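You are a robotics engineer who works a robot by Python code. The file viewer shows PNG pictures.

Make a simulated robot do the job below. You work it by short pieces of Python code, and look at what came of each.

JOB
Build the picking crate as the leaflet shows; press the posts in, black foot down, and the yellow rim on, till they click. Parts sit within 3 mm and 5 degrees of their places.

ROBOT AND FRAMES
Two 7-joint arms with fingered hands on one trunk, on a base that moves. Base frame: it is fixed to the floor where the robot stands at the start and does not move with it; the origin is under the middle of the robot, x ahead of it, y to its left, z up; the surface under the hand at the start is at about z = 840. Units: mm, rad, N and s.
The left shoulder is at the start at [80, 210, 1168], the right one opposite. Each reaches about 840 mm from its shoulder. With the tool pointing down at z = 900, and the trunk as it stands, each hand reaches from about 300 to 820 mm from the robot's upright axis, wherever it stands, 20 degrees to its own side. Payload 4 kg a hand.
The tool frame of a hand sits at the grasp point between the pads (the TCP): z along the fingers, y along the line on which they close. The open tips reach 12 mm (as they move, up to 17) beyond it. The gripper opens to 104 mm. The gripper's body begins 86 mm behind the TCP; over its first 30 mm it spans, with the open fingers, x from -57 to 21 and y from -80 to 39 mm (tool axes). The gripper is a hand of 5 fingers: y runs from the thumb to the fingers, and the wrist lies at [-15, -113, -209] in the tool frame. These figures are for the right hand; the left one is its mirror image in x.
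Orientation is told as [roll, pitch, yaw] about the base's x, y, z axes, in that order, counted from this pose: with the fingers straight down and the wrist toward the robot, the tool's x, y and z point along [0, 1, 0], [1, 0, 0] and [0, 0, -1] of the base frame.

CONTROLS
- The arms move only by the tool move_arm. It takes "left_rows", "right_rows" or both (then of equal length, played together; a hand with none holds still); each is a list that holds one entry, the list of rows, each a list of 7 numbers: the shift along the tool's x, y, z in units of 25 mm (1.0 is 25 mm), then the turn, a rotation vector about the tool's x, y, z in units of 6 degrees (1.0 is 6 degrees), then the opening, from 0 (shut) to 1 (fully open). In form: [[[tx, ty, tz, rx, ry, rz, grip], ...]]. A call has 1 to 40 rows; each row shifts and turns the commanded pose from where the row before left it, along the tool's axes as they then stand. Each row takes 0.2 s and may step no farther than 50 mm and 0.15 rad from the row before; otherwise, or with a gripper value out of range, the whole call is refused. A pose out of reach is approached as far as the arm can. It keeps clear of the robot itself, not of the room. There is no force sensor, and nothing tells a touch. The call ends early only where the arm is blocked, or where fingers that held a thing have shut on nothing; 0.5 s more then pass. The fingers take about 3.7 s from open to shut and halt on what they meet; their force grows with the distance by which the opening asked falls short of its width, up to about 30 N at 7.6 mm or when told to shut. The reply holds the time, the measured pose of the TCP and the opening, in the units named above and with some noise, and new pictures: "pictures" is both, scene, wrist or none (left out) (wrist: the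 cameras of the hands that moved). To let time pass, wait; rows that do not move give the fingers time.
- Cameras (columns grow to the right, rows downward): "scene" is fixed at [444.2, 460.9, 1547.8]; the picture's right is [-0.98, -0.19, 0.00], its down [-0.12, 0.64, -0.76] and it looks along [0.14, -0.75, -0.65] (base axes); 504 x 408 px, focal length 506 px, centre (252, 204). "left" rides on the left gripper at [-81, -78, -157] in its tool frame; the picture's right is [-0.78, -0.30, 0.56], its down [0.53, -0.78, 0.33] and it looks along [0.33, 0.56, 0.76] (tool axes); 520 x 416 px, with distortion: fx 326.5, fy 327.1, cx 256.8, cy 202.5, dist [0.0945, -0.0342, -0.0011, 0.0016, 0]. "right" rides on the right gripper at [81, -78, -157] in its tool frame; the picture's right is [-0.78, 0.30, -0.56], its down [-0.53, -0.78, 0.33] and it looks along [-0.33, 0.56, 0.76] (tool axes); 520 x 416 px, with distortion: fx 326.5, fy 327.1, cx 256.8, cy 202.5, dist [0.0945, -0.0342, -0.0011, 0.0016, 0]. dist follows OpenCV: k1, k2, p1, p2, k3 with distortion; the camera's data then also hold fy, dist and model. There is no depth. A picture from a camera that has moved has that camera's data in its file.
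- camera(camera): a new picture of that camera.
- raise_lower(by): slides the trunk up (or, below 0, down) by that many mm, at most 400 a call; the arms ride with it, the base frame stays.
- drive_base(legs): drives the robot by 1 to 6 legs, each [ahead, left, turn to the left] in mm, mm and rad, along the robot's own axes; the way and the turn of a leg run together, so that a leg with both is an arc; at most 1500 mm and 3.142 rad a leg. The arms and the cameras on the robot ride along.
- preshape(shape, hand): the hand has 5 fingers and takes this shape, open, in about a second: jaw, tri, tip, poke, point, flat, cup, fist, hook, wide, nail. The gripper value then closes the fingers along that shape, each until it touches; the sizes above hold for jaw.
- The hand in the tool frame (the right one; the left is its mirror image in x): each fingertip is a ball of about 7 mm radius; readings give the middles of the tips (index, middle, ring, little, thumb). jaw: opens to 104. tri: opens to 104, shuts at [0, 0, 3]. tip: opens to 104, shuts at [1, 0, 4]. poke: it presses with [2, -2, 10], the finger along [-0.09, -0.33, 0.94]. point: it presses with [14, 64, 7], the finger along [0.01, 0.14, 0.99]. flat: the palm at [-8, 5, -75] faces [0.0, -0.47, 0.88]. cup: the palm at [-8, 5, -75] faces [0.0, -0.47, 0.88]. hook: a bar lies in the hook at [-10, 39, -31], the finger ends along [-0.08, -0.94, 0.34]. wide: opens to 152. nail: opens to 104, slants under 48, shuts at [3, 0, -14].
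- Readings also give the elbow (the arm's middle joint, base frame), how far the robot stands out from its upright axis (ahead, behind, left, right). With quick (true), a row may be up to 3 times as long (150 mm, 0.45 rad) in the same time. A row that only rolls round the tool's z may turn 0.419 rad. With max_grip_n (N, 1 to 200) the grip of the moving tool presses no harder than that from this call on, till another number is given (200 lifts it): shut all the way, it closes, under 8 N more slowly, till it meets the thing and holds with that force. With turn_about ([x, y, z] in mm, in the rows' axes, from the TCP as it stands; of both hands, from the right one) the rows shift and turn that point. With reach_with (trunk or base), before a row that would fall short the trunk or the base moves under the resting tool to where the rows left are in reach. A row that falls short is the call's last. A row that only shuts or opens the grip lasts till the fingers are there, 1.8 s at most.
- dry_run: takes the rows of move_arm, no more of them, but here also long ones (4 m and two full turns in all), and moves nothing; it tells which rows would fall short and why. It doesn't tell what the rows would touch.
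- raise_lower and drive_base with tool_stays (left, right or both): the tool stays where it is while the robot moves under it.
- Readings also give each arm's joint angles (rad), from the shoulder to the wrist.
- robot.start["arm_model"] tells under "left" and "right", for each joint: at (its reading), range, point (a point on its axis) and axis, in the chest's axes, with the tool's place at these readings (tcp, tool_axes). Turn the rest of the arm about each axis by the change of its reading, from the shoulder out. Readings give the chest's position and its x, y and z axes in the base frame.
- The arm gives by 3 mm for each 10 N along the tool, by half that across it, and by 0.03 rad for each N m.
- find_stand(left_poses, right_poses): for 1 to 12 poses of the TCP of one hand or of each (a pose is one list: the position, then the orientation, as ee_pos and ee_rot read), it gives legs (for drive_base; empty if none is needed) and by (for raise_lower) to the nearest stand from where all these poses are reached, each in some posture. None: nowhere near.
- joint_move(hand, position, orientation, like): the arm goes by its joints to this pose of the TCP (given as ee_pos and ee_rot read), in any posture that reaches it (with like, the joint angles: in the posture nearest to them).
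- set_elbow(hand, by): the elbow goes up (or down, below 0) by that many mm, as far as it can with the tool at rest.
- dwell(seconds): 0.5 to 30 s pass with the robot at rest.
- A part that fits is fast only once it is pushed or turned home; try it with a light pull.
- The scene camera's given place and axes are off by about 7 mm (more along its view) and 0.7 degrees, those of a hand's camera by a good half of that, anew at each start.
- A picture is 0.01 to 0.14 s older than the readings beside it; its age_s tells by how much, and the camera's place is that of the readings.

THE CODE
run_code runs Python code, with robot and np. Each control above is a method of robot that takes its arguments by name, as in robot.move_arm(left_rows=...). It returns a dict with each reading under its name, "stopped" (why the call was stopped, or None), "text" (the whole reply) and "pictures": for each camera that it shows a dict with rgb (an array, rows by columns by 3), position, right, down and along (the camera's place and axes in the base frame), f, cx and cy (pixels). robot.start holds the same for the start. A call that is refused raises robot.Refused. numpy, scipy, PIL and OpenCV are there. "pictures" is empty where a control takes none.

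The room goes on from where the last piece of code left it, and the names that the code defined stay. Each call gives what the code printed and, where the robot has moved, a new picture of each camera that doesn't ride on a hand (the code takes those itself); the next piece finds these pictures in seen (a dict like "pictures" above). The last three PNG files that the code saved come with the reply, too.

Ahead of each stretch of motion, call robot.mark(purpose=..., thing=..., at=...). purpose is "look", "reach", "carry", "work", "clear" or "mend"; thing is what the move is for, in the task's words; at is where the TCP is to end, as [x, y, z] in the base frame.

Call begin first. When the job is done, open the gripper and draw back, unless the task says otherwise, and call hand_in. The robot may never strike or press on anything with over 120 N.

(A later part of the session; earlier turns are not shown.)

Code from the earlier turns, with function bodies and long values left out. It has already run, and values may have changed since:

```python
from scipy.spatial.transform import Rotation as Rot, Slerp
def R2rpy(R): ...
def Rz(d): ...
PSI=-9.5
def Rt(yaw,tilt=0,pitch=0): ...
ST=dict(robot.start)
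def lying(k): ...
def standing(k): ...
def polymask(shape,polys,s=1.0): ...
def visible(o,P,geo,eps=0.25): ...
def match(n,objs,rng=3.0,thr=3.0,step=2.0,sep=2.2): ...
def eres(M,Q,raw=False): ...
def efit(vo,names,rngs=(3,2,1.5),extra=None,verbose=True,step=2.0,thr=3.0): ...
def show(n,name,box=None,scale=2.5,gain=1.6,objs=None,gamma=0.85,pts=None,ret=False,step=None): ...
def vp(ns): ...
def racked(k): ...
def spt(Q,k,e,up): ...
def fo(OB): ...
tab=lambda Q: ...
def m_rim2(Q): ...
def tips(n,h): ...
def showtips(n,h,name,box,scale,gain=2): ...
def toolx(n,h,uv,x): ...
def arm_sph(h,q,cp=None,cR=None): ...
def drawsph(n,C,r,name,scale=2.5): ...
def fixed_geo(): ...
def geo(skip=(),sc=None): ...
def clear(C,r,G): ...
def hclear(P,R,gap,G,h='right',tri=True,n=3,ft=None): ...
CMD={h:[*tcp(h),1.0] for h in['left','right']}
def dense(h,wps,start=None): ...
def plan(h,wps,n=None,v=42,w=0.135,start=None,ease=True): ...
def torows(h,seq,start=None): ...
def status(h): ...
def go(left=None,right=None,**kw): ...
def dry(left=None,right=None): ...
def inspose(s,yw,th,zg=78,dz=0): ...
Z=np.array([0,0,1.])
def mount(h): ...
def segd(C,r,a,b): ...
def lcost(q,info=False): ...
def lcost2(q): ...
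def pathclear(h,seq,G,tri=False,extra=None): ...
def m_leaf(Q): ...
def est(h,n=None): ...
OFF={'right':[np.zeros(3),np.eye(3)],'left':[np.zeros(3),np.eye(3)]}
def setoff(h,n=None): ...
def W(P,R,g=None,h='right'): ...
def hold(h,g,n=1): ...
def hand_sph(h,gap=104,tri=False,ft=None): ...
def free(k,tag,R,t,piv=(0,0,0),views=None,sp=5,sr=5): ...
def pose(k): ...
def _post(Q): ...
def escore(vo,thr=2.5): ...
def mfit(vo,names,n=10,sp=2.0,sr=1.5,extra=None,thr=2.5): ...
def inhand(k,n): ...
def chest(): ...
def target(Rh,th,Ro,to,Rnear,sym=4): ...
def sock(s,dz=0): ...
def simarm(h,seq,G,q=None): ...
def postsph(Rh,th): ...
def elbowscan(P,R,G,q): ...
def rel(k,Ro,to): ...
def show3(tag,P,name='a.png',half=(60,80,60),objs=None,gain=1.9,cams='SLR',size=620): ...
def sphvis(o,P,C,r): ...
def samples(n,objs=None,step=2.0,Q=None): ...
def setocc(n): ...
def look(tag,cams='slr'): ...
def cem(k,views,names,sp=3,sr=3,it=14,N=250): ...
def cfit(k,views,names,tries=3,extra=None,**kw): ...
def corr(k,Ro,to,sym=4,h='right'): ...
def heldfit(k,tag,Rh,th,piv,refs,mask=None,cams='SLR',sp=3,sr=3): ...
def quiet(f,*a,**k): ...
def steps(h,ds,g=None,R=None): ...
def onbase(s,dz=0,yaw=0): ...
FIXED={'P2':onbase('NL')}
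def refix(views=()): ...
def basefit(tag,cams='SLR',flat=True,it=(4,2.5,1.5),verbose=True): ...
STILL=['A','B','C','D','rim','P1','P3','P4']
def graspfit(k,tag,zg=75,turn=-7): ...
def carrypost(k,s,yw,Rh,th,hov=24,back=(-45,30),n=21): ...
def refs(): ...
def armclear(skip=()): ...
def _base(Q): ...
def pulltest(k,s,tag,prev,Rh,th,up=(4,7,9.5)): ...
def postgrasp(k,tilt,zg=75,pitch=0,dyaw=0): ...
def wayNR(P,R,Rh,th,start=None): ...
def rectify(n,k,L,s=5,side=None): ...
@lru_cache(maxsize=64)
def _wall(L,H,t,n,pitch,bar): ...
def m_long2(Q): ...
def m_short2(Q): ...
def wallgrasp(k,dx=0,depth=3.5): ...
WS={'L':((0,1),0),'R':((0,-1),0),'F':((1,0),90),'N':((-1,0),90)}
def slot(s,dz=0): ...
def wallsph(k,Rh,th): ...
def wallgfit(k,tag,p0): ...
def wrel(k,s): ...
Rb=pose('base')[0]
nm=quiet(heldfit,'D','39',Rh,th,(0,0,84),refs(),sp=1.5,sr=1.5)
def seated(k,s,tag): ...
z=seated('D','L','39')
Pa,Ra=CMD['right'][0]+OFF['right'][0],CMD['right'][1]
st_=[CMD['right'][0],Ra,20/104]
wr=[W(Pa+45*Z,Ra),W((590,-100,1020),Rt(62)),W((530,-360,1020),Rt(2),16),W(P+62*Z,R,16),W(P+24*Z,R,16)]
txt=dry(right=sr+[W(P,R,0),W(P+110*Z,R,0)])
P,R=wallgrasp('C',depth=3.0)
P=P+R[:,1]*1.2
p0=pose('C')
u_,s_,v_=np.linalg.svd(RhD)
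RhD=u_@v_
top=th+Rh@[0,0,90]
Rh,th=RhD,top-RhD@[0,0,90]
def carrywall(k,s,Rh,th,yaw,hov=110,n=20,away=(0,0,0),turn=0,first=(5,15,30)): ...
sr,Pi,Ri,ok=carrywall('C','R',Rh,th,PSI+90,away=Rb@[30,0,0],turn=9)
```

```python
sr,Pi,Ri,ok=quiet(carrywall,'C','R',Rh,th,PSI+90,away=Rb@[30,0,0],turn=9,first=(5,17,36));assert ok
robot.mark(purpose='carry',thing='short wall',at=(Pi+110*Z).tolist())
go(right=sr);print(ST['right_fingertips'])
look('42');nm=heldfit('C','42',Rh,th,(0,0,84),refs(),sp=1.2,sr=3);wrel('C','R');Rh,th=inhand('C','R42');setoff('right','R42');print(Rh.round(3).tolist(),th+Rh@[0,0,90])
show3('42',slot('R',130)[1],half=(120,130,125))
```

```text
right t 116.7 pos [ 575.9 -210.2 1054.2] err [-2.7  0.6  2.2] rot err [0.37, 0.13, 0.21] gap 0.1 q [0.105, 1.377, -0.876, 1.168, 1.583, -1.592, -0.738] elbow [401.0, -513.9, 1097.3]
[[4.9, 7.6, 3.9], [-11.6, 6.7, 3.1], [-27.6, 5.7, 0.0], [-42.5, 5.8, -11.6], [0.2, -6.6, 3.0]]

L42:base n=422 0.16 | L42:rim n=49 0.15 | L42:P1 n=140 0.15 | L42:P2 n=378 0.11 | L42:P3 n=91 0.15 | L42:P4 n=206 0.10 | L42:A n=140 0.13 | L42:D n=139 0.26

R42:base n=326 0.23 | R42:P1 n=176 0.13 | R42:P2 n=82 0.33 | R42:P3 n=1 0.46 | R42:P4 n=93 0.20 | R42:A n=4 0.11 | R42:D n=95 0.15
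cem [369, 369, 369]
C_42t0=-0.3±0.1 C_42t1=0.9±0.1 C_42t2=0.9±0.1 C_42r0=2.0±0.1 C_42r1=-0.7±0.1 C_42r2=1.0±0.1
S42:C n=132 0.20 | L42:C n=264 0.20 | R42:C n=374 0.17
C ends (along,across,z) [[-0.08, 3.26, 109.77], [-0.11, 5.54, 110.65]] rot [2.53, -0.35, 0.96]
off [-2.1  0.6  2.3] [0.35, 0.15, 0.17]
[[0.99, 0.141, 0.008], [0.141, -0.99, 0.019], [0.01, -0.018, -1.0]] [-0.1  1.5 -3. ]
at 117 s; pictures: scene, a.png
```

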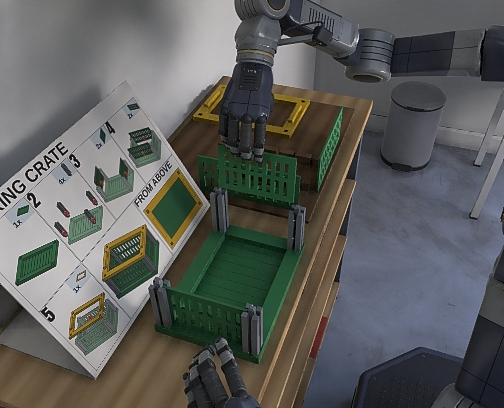

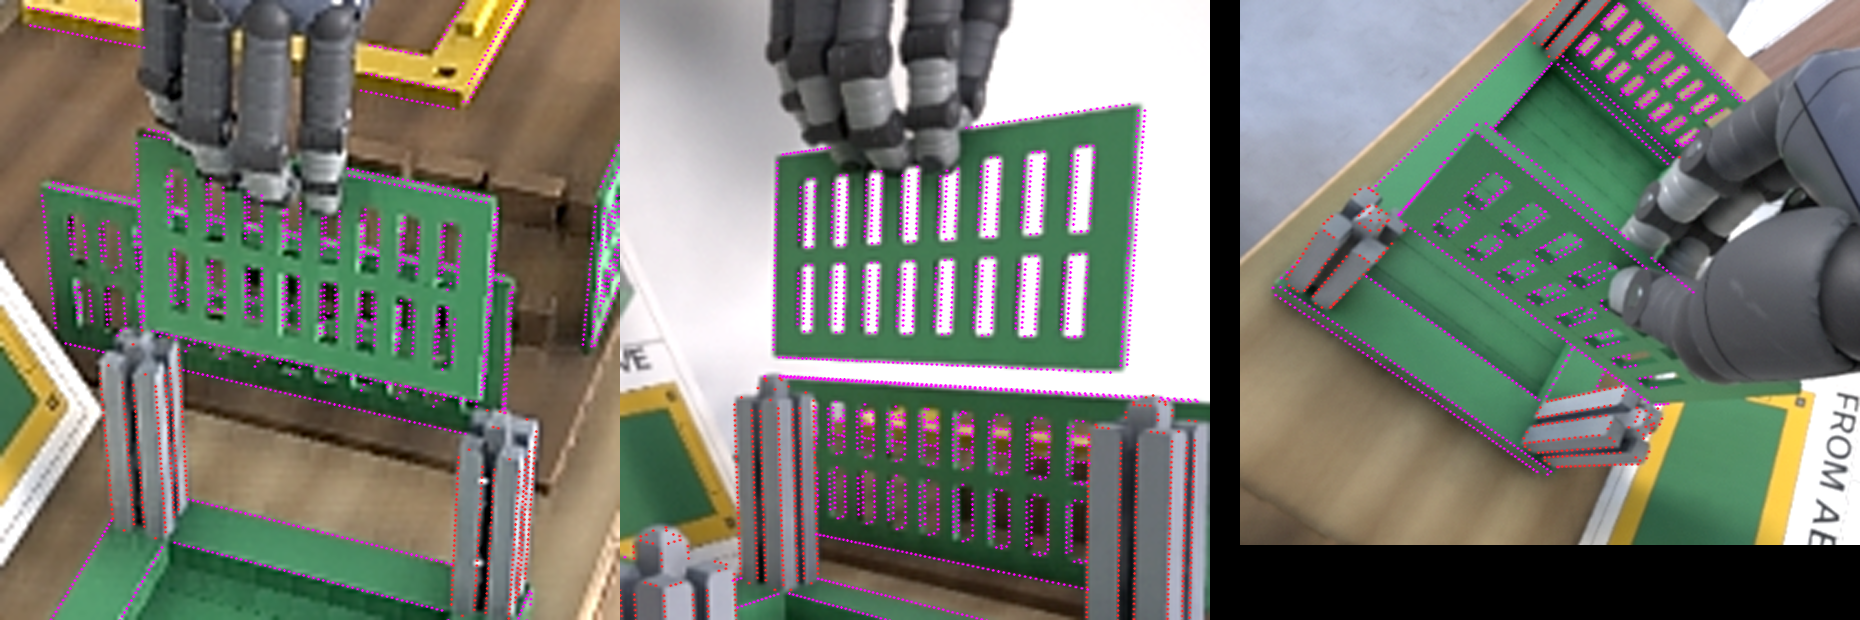

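```python
def tomouth(k,s,tag,Rh,th,ends,thing):
    P,R=corr(k,*slot(s,94.3),2);sr=plan('right',[(P+8*Z,R,None)],2,ease=False)+[(P+3*Z,R,0),(P,R,0)]
    txt=dry(right=sr+[(P-97*Z,R,0)]);print(txt);assert txt.strip()=='every row is in reach'
    robot.mark(purpose='carry',thing=thing,at=P.tolist())
    go(right=sr);print(ST['right_fingertips'])
    look(tag);nm=heldfit(k,tag,Rh,th,(0,0,84),refs(),sp=0.8,sr=0.8);wrel(k,s);Rh,th=inhand(k,'R'+tag);print(Rh.round(3).tolist(),th+Rh@[0,0,90])
    show3(tag,sock(ends[0],92)[1],half=(35,35,35));show3(tag,sock(ends[1],92)[1],'b.png',half=(35,35,35));return Rh,th
Rh,th=tomouth('C','R','43',Rh,th,('NR','FR'),'short wall')
```

```text
every row is in reach
right t 117.9 pos [ 578.8 -210.8 1039.1] err [-0.2  0.6  2.9] rot err [0.06, -0.01, 0.05] gap 0.6 q [0.093, 1.37, -0.904, 1.162, 1.548, -1.59, -0.721] elbow [399.2, -510.0, 1095.2]
[[6.6, 7.9, 4.7], [-11.6, 6.7, 3.1], [-27.6, 5.7, 0.0], [-42.5, 5.8, -11.6], [1.6, -5.7, 2.6]]

L43:base n=422 0.17 | L43:rim n=47 0.15 | L43:P1 n=139 0.15 | L43:P2 n=379 0.11 | L43:P3 n=91 0.15 | L43:P4 n=201 0.09 | L43:A n=137 0.14 | L43:D n=139 0.26

R43:base n=344 0.19 | R43:P1 n=168 0.13 | R43:P2 n=92 0.29 | R43:P3 n=7 1.30 | R43:P4 n=95 0.19 | R43:A n=24 0.14 | R43:D n=136 0.16
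cem [352, 352, 352]
C_43t0=-0.9±0.1 C_43t1=0.5±0.1 C_43t2=0.2±0.1 C_43r0=-1.7±0.1 C_43r1=0.3±0.1 C_43r2=0.0±0.1
S43:C n=120 0.18 | L43:C n=227 0.16 | R43:C n=387 0.24
C ends (along,across,z) [[0.63, -1.65, 94.92], [0.63, -1.87, 95.4]] rot [-1.9, -0.2, -0.09]
[[0.99, 0.141, 0.004], [0.141, -0.989, 0.048], [0.011, -0.047, -0.999]] [ 0.9  2.2 -3.2]
at 118 s; pictures: scene, a.png, b.png
```

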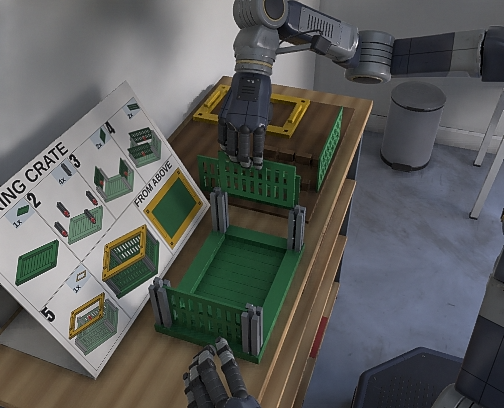

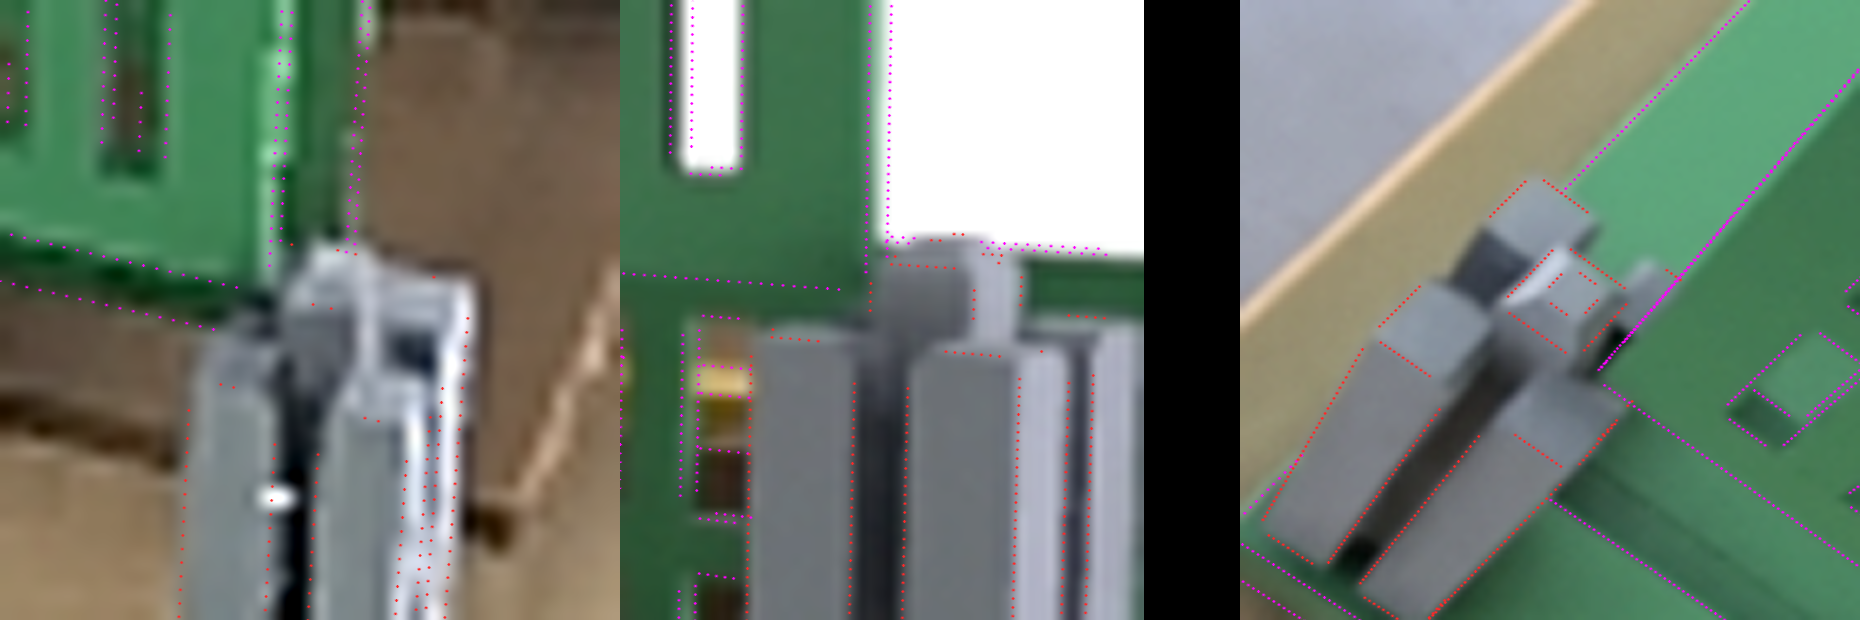

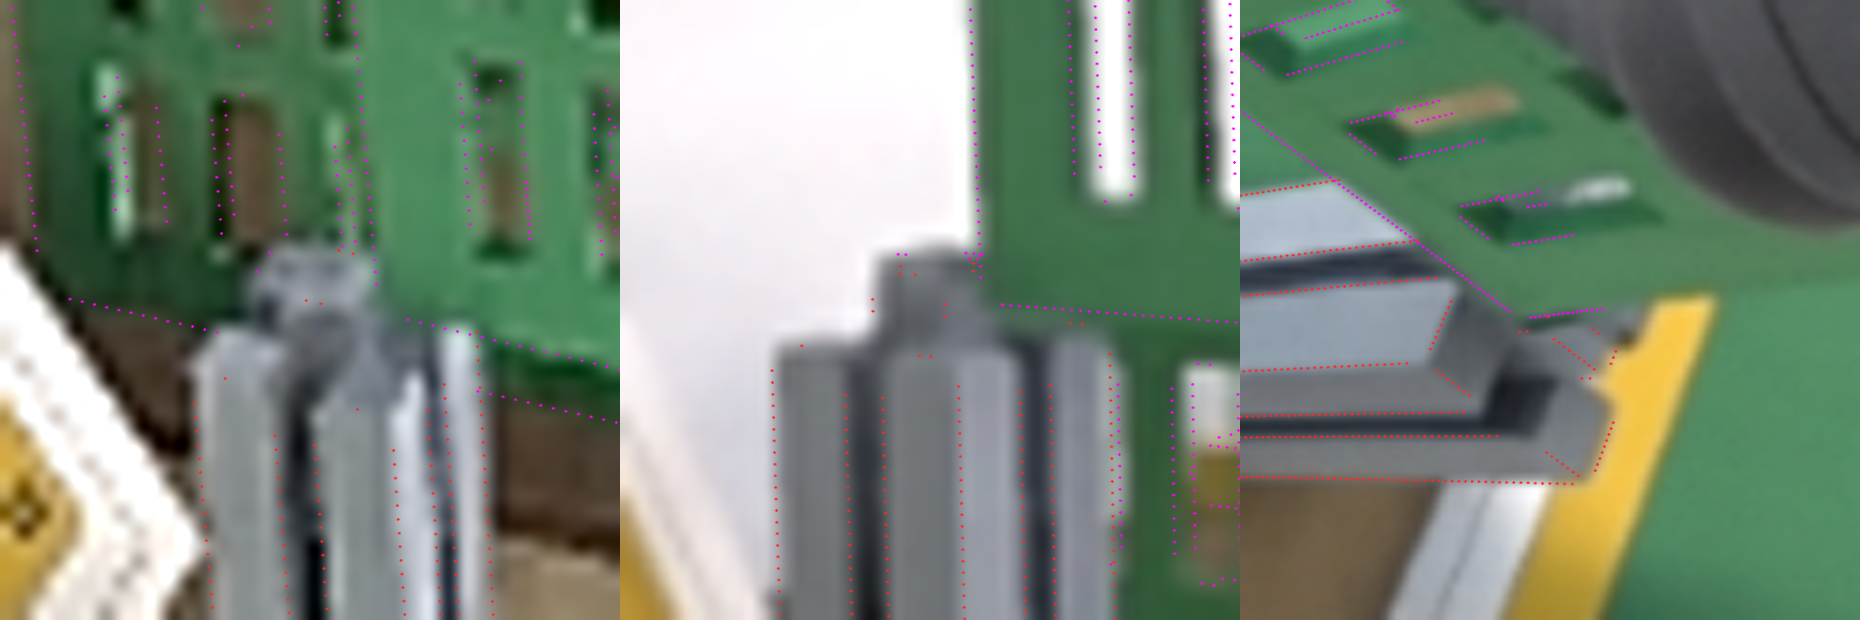

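```python
def feed(k,s,tag,Rh,th,ends,thing,bias=(0,0,0)):
    z0=(pose(k)[1]-slot(s)[1])[2];P,R=corr(k,*slot(s,0),2);P=P+np.array(bias,float)
    sr=[(P+z*Z,R,0) for z in(max(z0-1,93),92.3,89.5,85.5,80.5)]
    robot.mark(purpose='carry',thing=thing,at=sr[-1][0].tolist())
    go(right=sr);print(ST['right_fingertips'])
    look(tag);nm=quiet(heldfit,k,tag,Rh,th,(0,0,84),refs(),sp=1.5,sr=1.5);quiet(basefit,tag);efit({c+tag:[k] for c in'SLR'},nm,(1.5,1.2));wrel(k,s);Rh,th=inhand(k,'R'+tag);print(Rh.round(3).tolist(),th+Rh@[0,0,90],pose('base')[1])
    show3(tag,sock(ends[0],88)[1],half=(35,35,35),objs=[]);show3(tag,sock(ends[1],88)[1],'b.png',half=(35,35,35),objs=[]);return Rh,th
Rh,th=feed('C','R','44',Rh,th,('NR','FR'),'short wall',bias=Rb@[0,-0.3,0])
```

```text
right t 119.2 pos [ 576.3 -212.  1024.1] err [-2.2  0.8  2.6] rot err [0.05, 0.17, -0.21] gap 0.5 q [0.115, 1.318, -0.901, 1.187, 1.543, -1.566, -0.742] elbow [396.1, -514.1, 1079.9]
[[6.6, 7.9, 4.7], [-11.6, 6.7, 3.1], [-27.6, 5.7, 0.0], [-42.5, 5.8, -11.6], [-0.2, -7.7, 3.4]]
C_44t0=0.7±0.1 C_44t1=-0.4±0.1 C_44t2=0.1±0.1 C_44r0=0.5±0.1 C_44r1=-0.1±0.1 C_44r2=0.0±0.1
S44:C n=119 0.18 | L44:C n=217 0.20 | R44:C n=334 0.20
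C ends (along,across,z) [[-0.64, -0.36, 80.72], [-0.64, -0.73, 80.34]] rot [0.34, 0.16, -0.16]
[[0.99, 0.14, 0.005], [0.14, -0.989, 0.04], [0.011, -0.039, -0.999]] [ 0.1  1.7 -3.3] [595.2 -95.9 857.3]
at 119 s; pictures: scene, a.png, b.png
```

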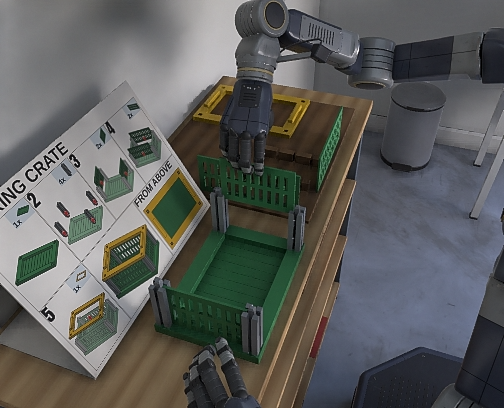

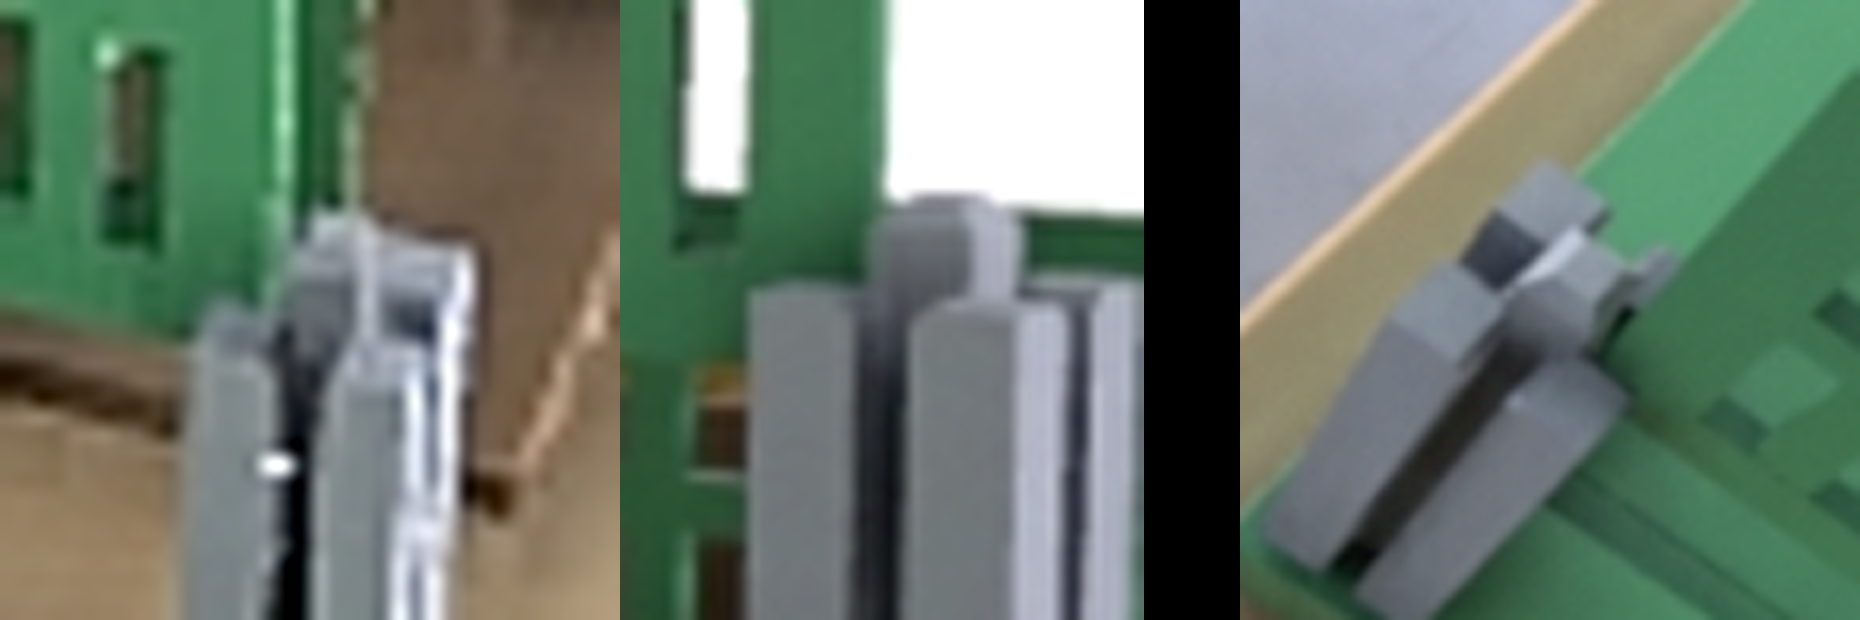

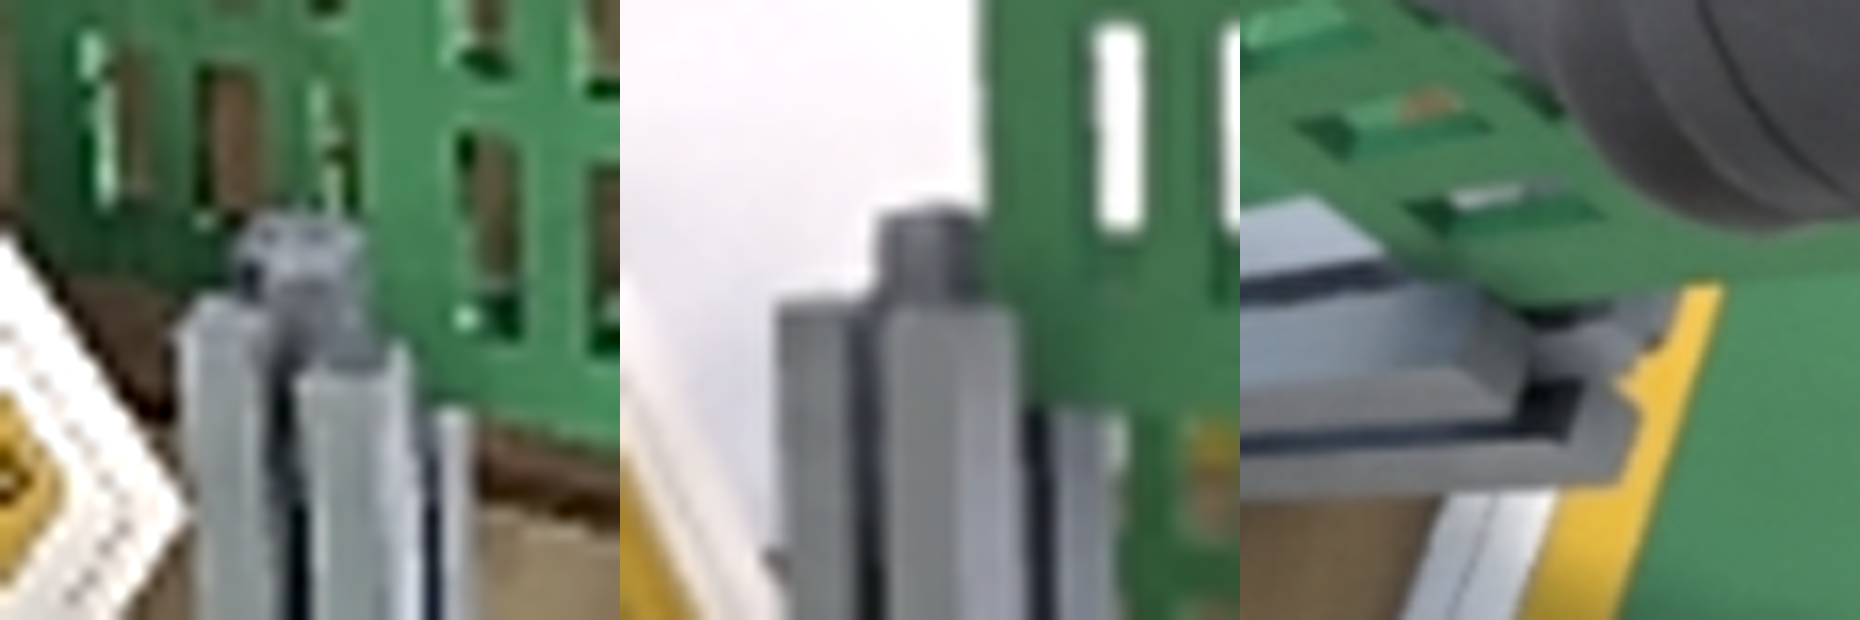

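```python
def slidedown(k,s,tag,thing,lat=(0,0,0)):
    z0=(pose(k)[1]-slot(s)[1])[2]
    sr=plan('right',[(CMD['right'][0]+np.array(lat,float)-(z0+0.8)*Z,None,None)],v=14);txt=dry(right=sr);assert txt.strip()=='every row is in reach',txt
    robot.mark(purpose='carry',thing=thing,at=sr[-1][0].tolist())
    go(right=sr);print(ST['right_fingertips'])
    look(tag);free(k,tag,*slot(s));quiet(basefit,tag);z=seated(k,s,tag);print(pose('base')[1]);show3(tag,slot(s,50)[1],half=(110,110,110) if k in'CD' else (150,150,150));return z
z=slidedown('C','R','45','short wall',Rb@[0.4,0.6,0])
```

```text
right t 121.0 pos [ 577.3 -210.5  943.2] err [-1.7  1.7  3. ] rot err [0.05, 0.17, -0.21] gap 0.6 q [0.145, 1.161, -0.979, 1.204, 1.471, -1.454, -0.834] elbow [377.6, -518.5, 1035.8]
[[6.6, 7.9, 4.7], [-11.6, 6.7, 3.1], [-27.6, 5.7, 0.0], [-42.5, 5.8, -11.6], [-0.2, -7.7, 3.4]]
C_45t0=-0.5±0.1 C_45t1=-0.4±0.1 C_45t2=-0.0±0.2 C_45r0=-0.3±0.2 C_45r1=0.1±0.1 C_45r2=0.1±0.1
S45:C n=75 0.17 | L45:C n=154 0.18 | R45:C n=297 0.31
C ends (along,across,z) [[-0.43, -0.88, 0.0], [-0.43, -0.62, -0.06]] rot [-0.35, 0.03, 0.11]
[595.2 -95.9 857.3]
at 121 s; pictures: scene, a.png
```

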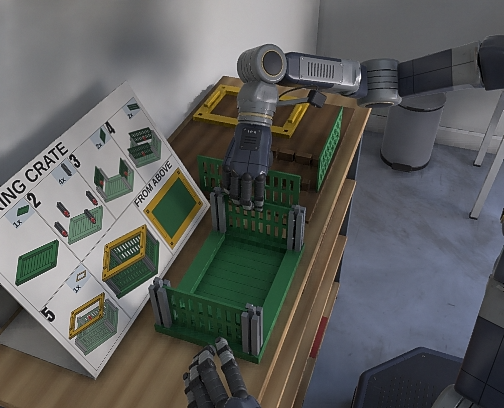

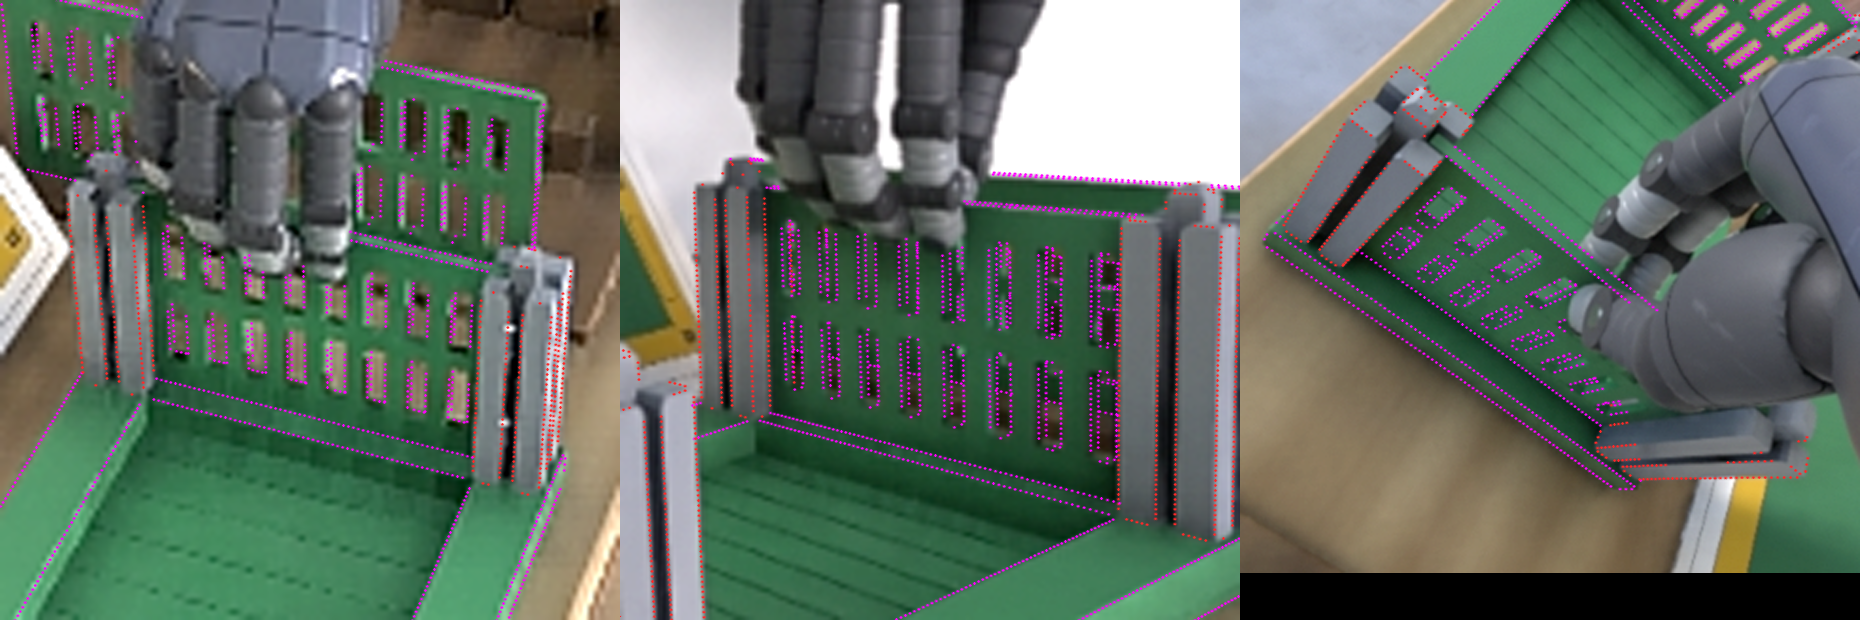

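```python
FIXED['C']=onbase(WS['R'][0],0,WS['R'][1]);refix()
P,R=wallgrasp('A',depth=3.2);R=Rz(3)@R
Pa,Ra=CMD['right'][0]+OFF['right'][0],CMD['right'][1];st_=[CMD['right'][0],Ra,20/104]
wr=[W(Pa+32*Z,Ra),W((Pa+P)/2+48*Z,Rot.from_matrix([Ra,R]).mean().as_matrix()),W(P+40*Z,R,22),W(P+24*Z,R,22)]
sr=plan('right',wr,8,start=st_);txt=dry(right=sr+[W(P,R,0),W(P+110*Z,R,0)]);print(len(sr),txt,pathclear('right',sr,geo())[:4],simarm('right',sr+[W(P,R,0)],geo()));assert txt.strip()=='every row is in reach'
robot.mark(purpose='clear',thing='short wall',at=Pa.tolist())
go(right=hold('right',20))
robot.mark(purpose='reach',thing='long wall',at=(P+24*Z).tolist())
go(right=sr);print(ST['right_fingertips']);look('46');basefit('46');print(pose('base')[1]);setoff('right','R46');print(armclear())
show('R46','a.png',scale=2)
```

```text
8 every row is in reach [('C', (5, 0, 25)), ('A', (14, 7, 25)), ('P1', (23, 0, 58)), ('P4', (50, 0, 25))] ((70, 'B', 0, 6), array([ 0.3,  1.2, -1.1,  1.1,  1.6, -1.5, -1. ]), array([ 362.8, -565.3, 1063.8]))
right t 122.2 pos [ 577.3 -210.7  944. ] err [-1.7  1.5  3.8] rot err [0.05, 0.17, -0.21] gap 18.4 q [0.145, 1.161, -0.981, 1.201, 1.471, -1.456, -0.836] elbow [376.3, -518.1, 1038.5]
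right t 124.2 pos [ 617.9 -322.2  958.8] err [-2.   1.1  1.6] rot err [0.08, -0.23, -0.04] gap 21.1 q [0.295, 1.234, -0.934, 1.082, 1.492, -1.571, -0.979] elbow [367.2, -556.3, 1057.9]
[[5.9, 18.3, 3.8], [-11.3, 17.9, 3.4], [-27.8, 17.8, 0.5], [-42.9, 20.4, -12.0], [-0.6, -19.2, 3.4]]
base_46t0=-0.1±0.1 base_46t1=-0.1±0.1 base_46r2=-0.0±0.0
S46:base n=266 0.22 | S46:rim n=158 0.14 | S46:P1 n=67 0.16 | S46:P2 n=71 0.16 | S46:P3 n=97 0.13 | S46:P4 n=56 0.16 | S46:A n=101 0.22 | S46:C n=87 0.31 | S46:D n=184 0.18 | L46:base n=355 0.16 | L46:rim n=5 0.28 | L46:P1 n=135 0.13 | L46:P2 n=379 0.11 | L46:P3 n=84 0.14 | L46:P4 n=211 0.10 | L46:A n=54 0.25 | L46:C n=165 0.40 | L46:D n=145 0.25 | R46:base n=276 0.28 | R46:P1 n=114 0.16 | R46:P3 n=112 0.30 | R46:P4 n=241 0.13 | R46:A n=532 0.17 | R46:C n=302 0.32 | R46:D n=109 0.14
[595.1 -95.9 857.3]
off [-2.   1.1  2.2] [0.06, -0.19, -0.0]
[('B', (84, 6)), ('table', (159, 6)), ('board', (159, 6))]
at 124 s; pictures: scene, a.png
```

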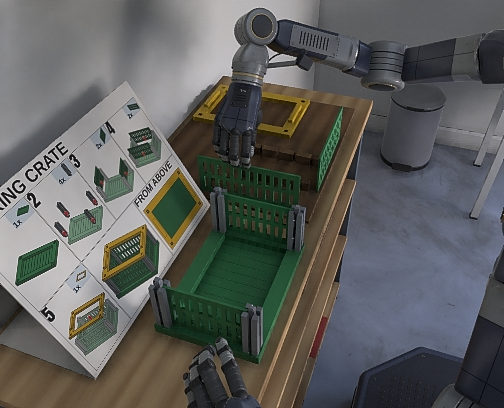

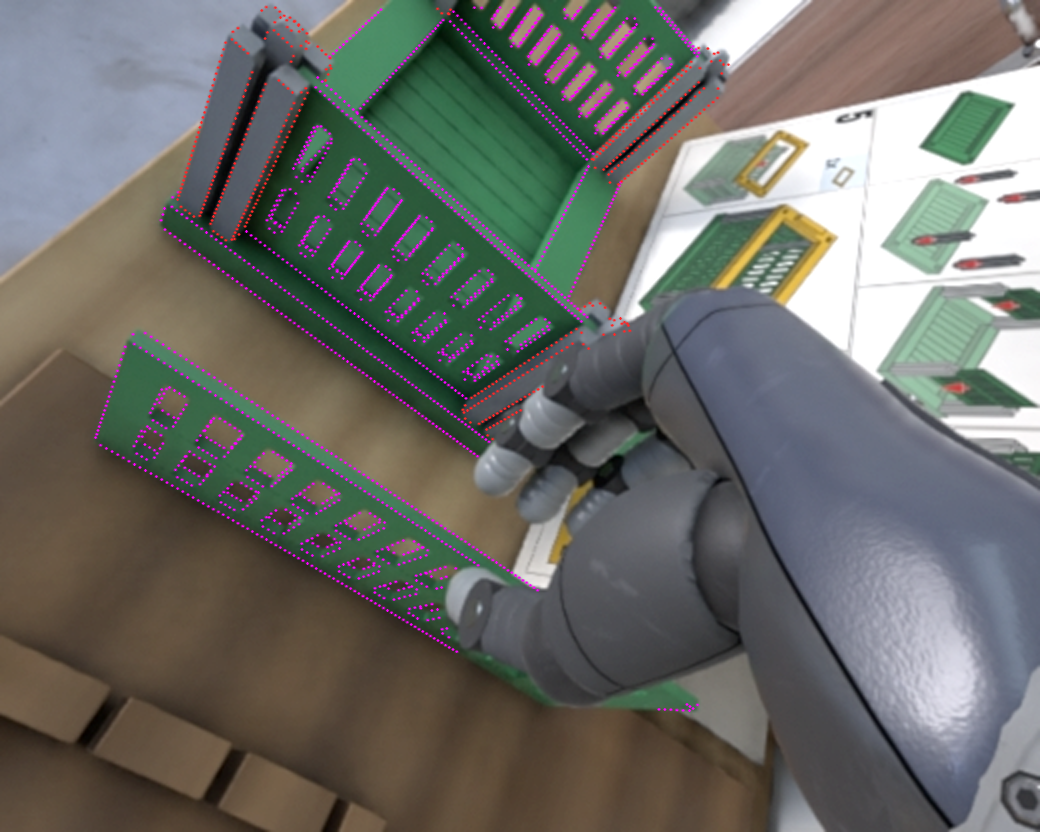

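```python
P,R=wallgrasp('A',depth=3.5);R=Rz(3)@R;p0=pose('A')
sr=plan('right',[W(P,R,18)],v=13);sr+=[(sr[-1][0],sr[-1][1],0.0)]
robot.mark(purpose='reach',thing='long wall',at=P.tolist())
r=go(right=sr,max_grip_n=10);print(ST['right_fingertips'])
look('47');STILL.remove('A')
def longgfit(k,tag,p0):
    efit({'R'+tag:refs()},vp(['R'+tag]),(4,2.5,1.5),verbose=False);nm=free(k,tag,Rz(-3)@p0[0],p0[1],(0,0,84),sp=1.5,sr=5);nm=[nm[i] for i in(0,1,3,4,5)]
    cfit(k,['R'+tag,'S'+tag],nm,sp=0.8,sr=2.5)
    Rh,th=inhand(k,'R'+tag);print(Rh.round(3).tolist(),th+Rh@[0,0,90]);setoff('right','R'+tag);return Rh,th
Rh,th=longgfit('A','47',p0);show('R47','a.png',scale=2)
sr,Pi,Ri,ok=carrywall('A','F',Rh,th,PSI,first=(6,20,42),away=Rb@[-5,0,0])
```

```text
right t 127.2 pos [ 617.5 -322.1  936.9] err [-2.3  1.8  3.9] rot err [0.2, 0.09, -0.27] gap 1.4 q [0.293, 1.19, -0.942, 1.065, 1.473, -1.546, -1.012] elbow [364.1, -555.4, 1045.4]
[[5.5, 3.2, 3.2], [-11.0, 3.9, 2.8], [-28.4, 0.6, 1.5], [-42.3, 2.9, -12.9], [0.0, -11.5, 3.0]]
cem [196, 196, 196]
A_47t0=-0.9±0.1 A_47t1=-2.3±0.1 A_47r0=0.1±0.1 A_47r1=-0.1±0.1 A_47r2=0.4±0.1
R47:A n=741 0.18 | S47:A n=111 0.19
[[-0.996, -0.094, 0.008], [-0.094, 0.996, -0.001], [-0.008, -0.002, -1.0]] [ 0.5 -3.1 -1.8]
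off [-2.1  1.7  3.7] [0.12, 0.12, -0.23]
20 every row is in reach [ 0.4  0.  -3.7]
[('P1', (7, 17, 126)), ('P3', (8, 17, 70)), ('C', (19, 17, 126)), ('D', (19, 17, 70)), ('board', (38, 0, 70))]
((80, 'B', 0, 6), array([-0.3,  1.5, -1.4,  0.9,  0.8, -1.3,  1.1]), array([ 421.7, -385.9, 1132.5])) [('P1', (57, 58)), ('leaflet', (66, 36)), ('C', (72, 58))]
at 127 s; pictures: scene, a.png
```

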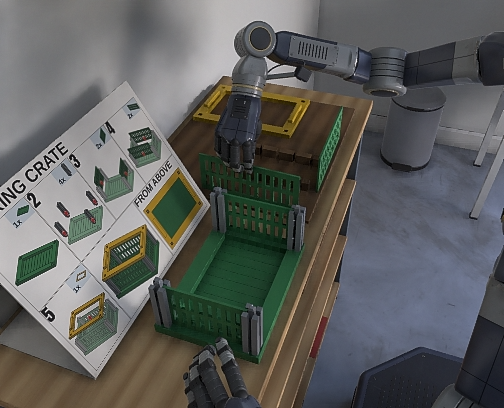

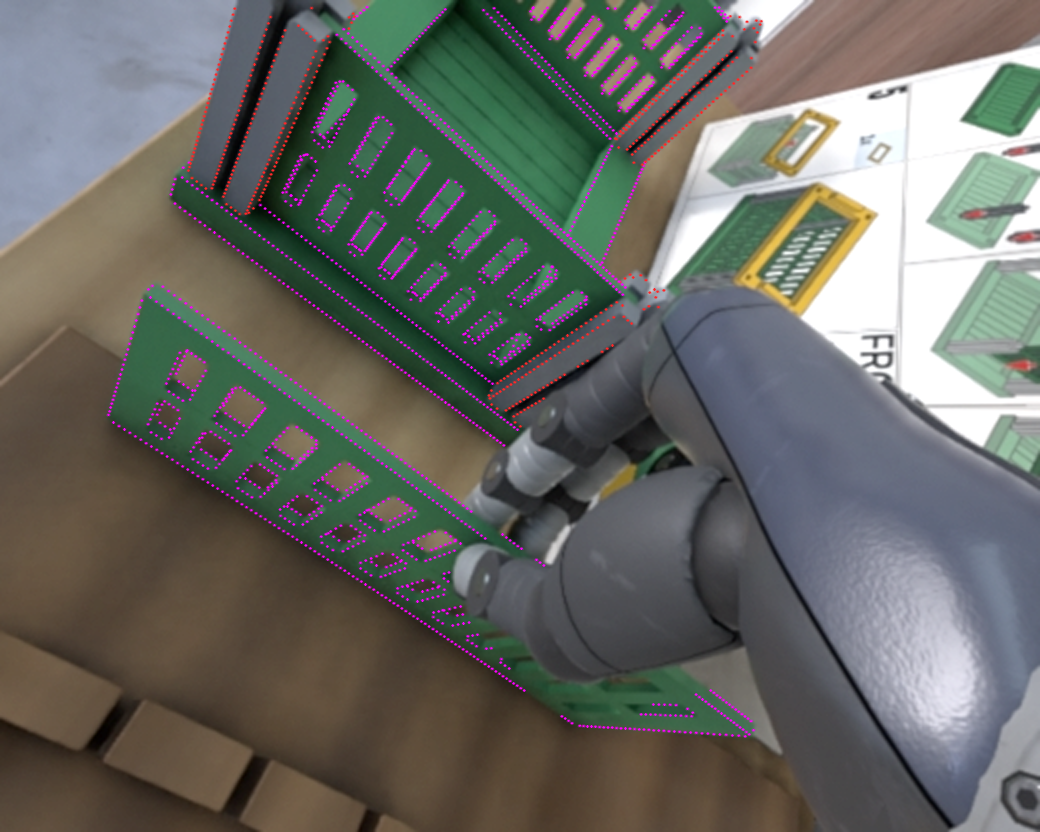

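```python
sr,Pi,Ri,ok=quiet(carrywall,'A','F',Rh,th,PSI,hov=112,first=(6,20,42),away=Rb@[-5,0,0]);assert ok
robot.mark(purpose='carry',thing='long wall',at=(Pi+112*Z).tolist())
go(right=sr);print(ST['right_fingertips'])
look('48');nm=heldfit('A','48',Rh,th,(0,0,84),refs(),sp=1.5,sr=3);wrel('A','F');Rh,th=inhand('A','R48');setoff('right','R48');print(Rh.round(3).tolist(),th+Rh@[0,0,90])
show3('48',slot('F',130)[1],half=(150,160,165))
```

```text
right t 131.9 pos [ 672.9 -109.2 1055.6] err [-1.4  1.   1.7] rot err [0.24, 0.17, 0.09] gap 0.6 q [-0.379, 1.621, -1.211, 0.827, 0.806, -1.52, 1.005] elbow [424.7, -373.9, 1174.8]
[[5.5, 3.2, 3.2], [-11.0, 3.6, 2.2], [-27.4, 1.9, 0.0], [-42.9, 1.8, -13.0], [0.0, -11.0, 2.8]]

L48:base n=350 0.17 | L48:rim n=48 0.26 | L48:P1 n=134 0.14 | L48:P2 n=377 0.12 | L48:P3 n=84 0.13 | L48:P4 n=212 0.10 | L48:C n=159 0.50 | L48:D n=151 0.28

R48:base n=266 0.75 | R48:P1 n=117 0.18 | R48:P3 n=106 0.18 | R48:C n=90 0.32 | R48:D n=64 0.43
cem [601, 601, 600]
A_48t0=0.1±0.0 A_48t1=0.7±0.0 A_48t2=0.9±0.1 A_48r0=-0.1±0.1 A_48r1=2.5±0.0 A_48r2=-2.5±0.0
S48:A n=232 0.12 | L48:A n=398 0.19 | R48:A n=972 0.23
A ends (along,across,z) [[0.11, 7.11, 111.72], [-0.04, -0.78, 109.88]] rot [2.54, 0.44, -2.09]
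off [-1.5  1.5  1.5] [0.2, 0.23, 0.13]
[[-0.99, -0.137, 0.011], [-0.137, 0.99, 0.042], [-0.017, 0.04, -0.999]] [ 1.2 -2.8 -2.7]
at 132 s; pictures: scene, a.png
```

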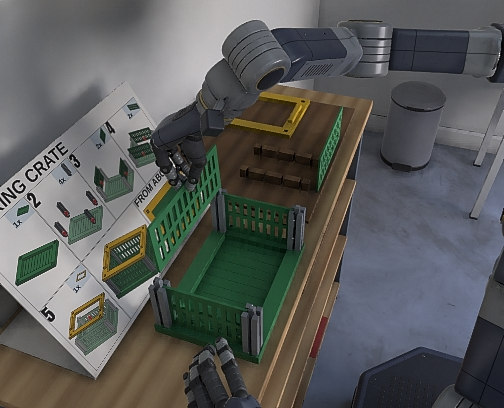

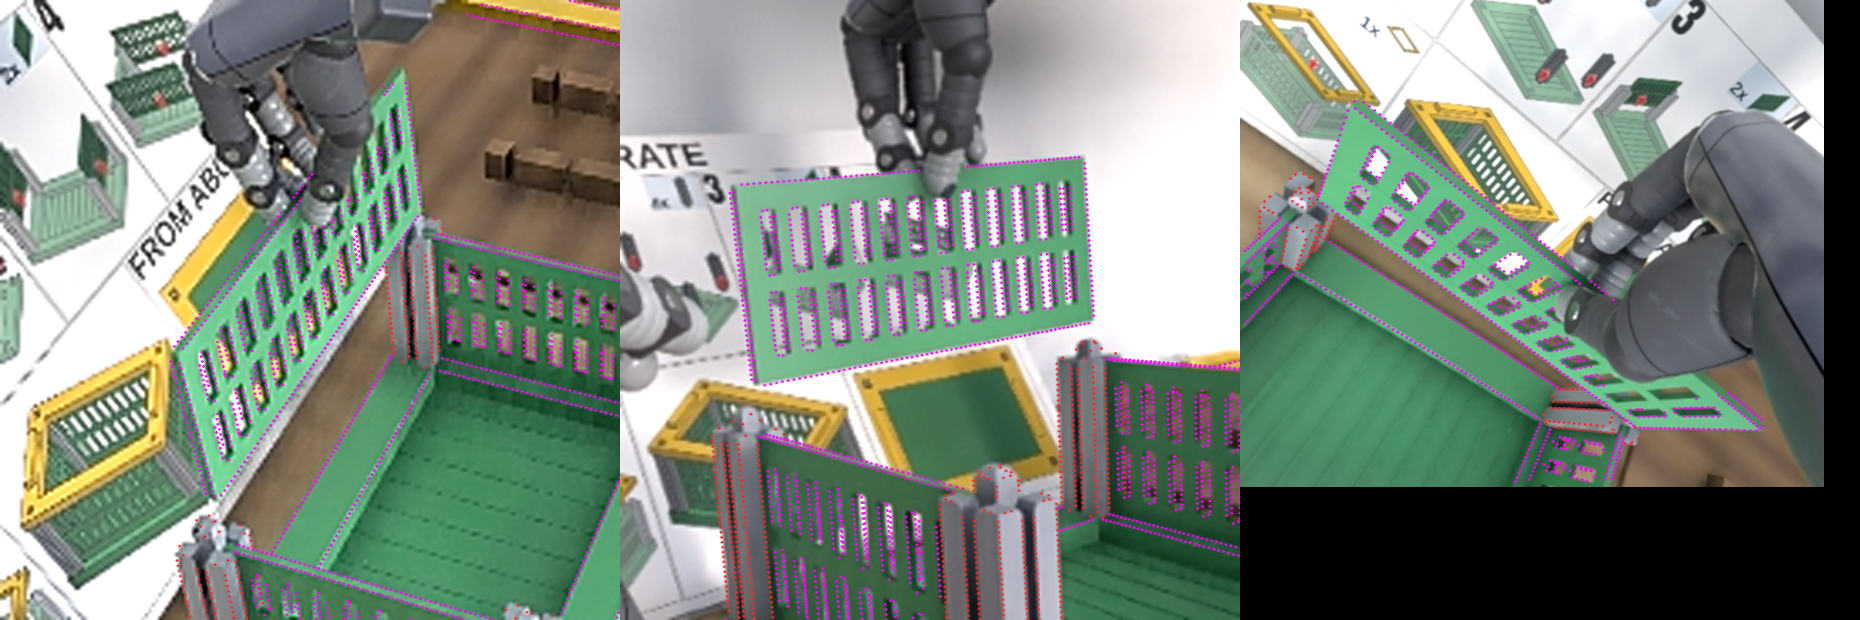

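```python
def refs(): return ['base',*STILL,'P1','P2','P3','P4']
for c in'LR': efit({c+'48':refs()},vp([c+'48']),(2.5,1.5))
efit({c+'48':['A'] for c in'SLR'},nm,(2,1.2));wrel('A','F');Rh,th=inhand('A','R48');setoff('right','R48')
Rh,th=tomouth('A','F','49',Rh,th,('FL','FR'),'long wall')
```

```text
L48:base n=351 0.16 | L48:rim n=48 0.25 | L48:P1 n=134 0.14 | L48:P2 n=377 0.08 | L48:P3 n=84 0.12 | L48:P4 n=210 0.10

R48:base n=267 0.45 | R48:P1 n=110 0.13 | R48:P3 n=106 0.18
A_48t0=0.1±0.0 A_48t1=0.7±0.0 A_48t2=1.4±0.1 A_48r0=-0.2±0.0 A_48r1=2.5±0.0 A_48r2=-2.5±0.0
S48:A n=229 0.12 | L48:A n=397 0.15 | R48:A n=949 0.21
A ends (along,across,z) [[-0.02, 7.21, 112.31], [-0.18, -0.71, 110.22]] rot [2.61, 0.5, -2.1]
off [-1.6  1.5  1.9] [0.21, 0.23, 0.15]
every row is in reach
right t 132.9 pos [ 670.1 -109.8 1040.7] err [-3.4  0.8  3.6] rot err [0.15, 0.08, -0.17] gap 0.6 q [-0.335, 1.571, -1.232, 0.93, 0.761, -1.484, 1.042] elbow [420.9, -387.4, 1161.1]
[[5.5, 3.2, 3.2], [-11.0, 3.6, 2.2], [-27.4, 1.9, 0.0], [-42.9, 1.8, -13.0], [0.0, -11.0, 2.8]]

L49:base n=357 0.15 | L49:rim n=44 0.31 | L49:P1 n=139 0.13 | L49:P2 n=378 0.08 | L49:P3 n=87 0.15 | L49:P4 n=209 0.09

R49:base n=266 0.59 | R49:P1 n=136 0.09 | R49:P3 n=119 0.16
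cem [569, 568, 565]
A_49t0=0.7±0.0 A_49t1=0.2±0.0 A_49t2=-0.7±0.1 A_49r0=0.0±0.0 A_49r1=-0.1±0.0 A_49r2=-0.2±0.0
S49:A n=260 0.12 | L49:A n=371 0.19 | R49:A n=960 0.21
A ends (along,across,z) [[0.08, 1.25, 94.7], [0.08, -0.45, 94.83]] rot [-0.19, -0.04, -0.45]
[[-0.99, -0.141, 0.012], [-0.14, 0.989, 0.042], [-0.018, 0.04, -0.999]] [ 1.4 -2.  -2. ]
at 133 s; pictures: scene, a.png, b.png
```

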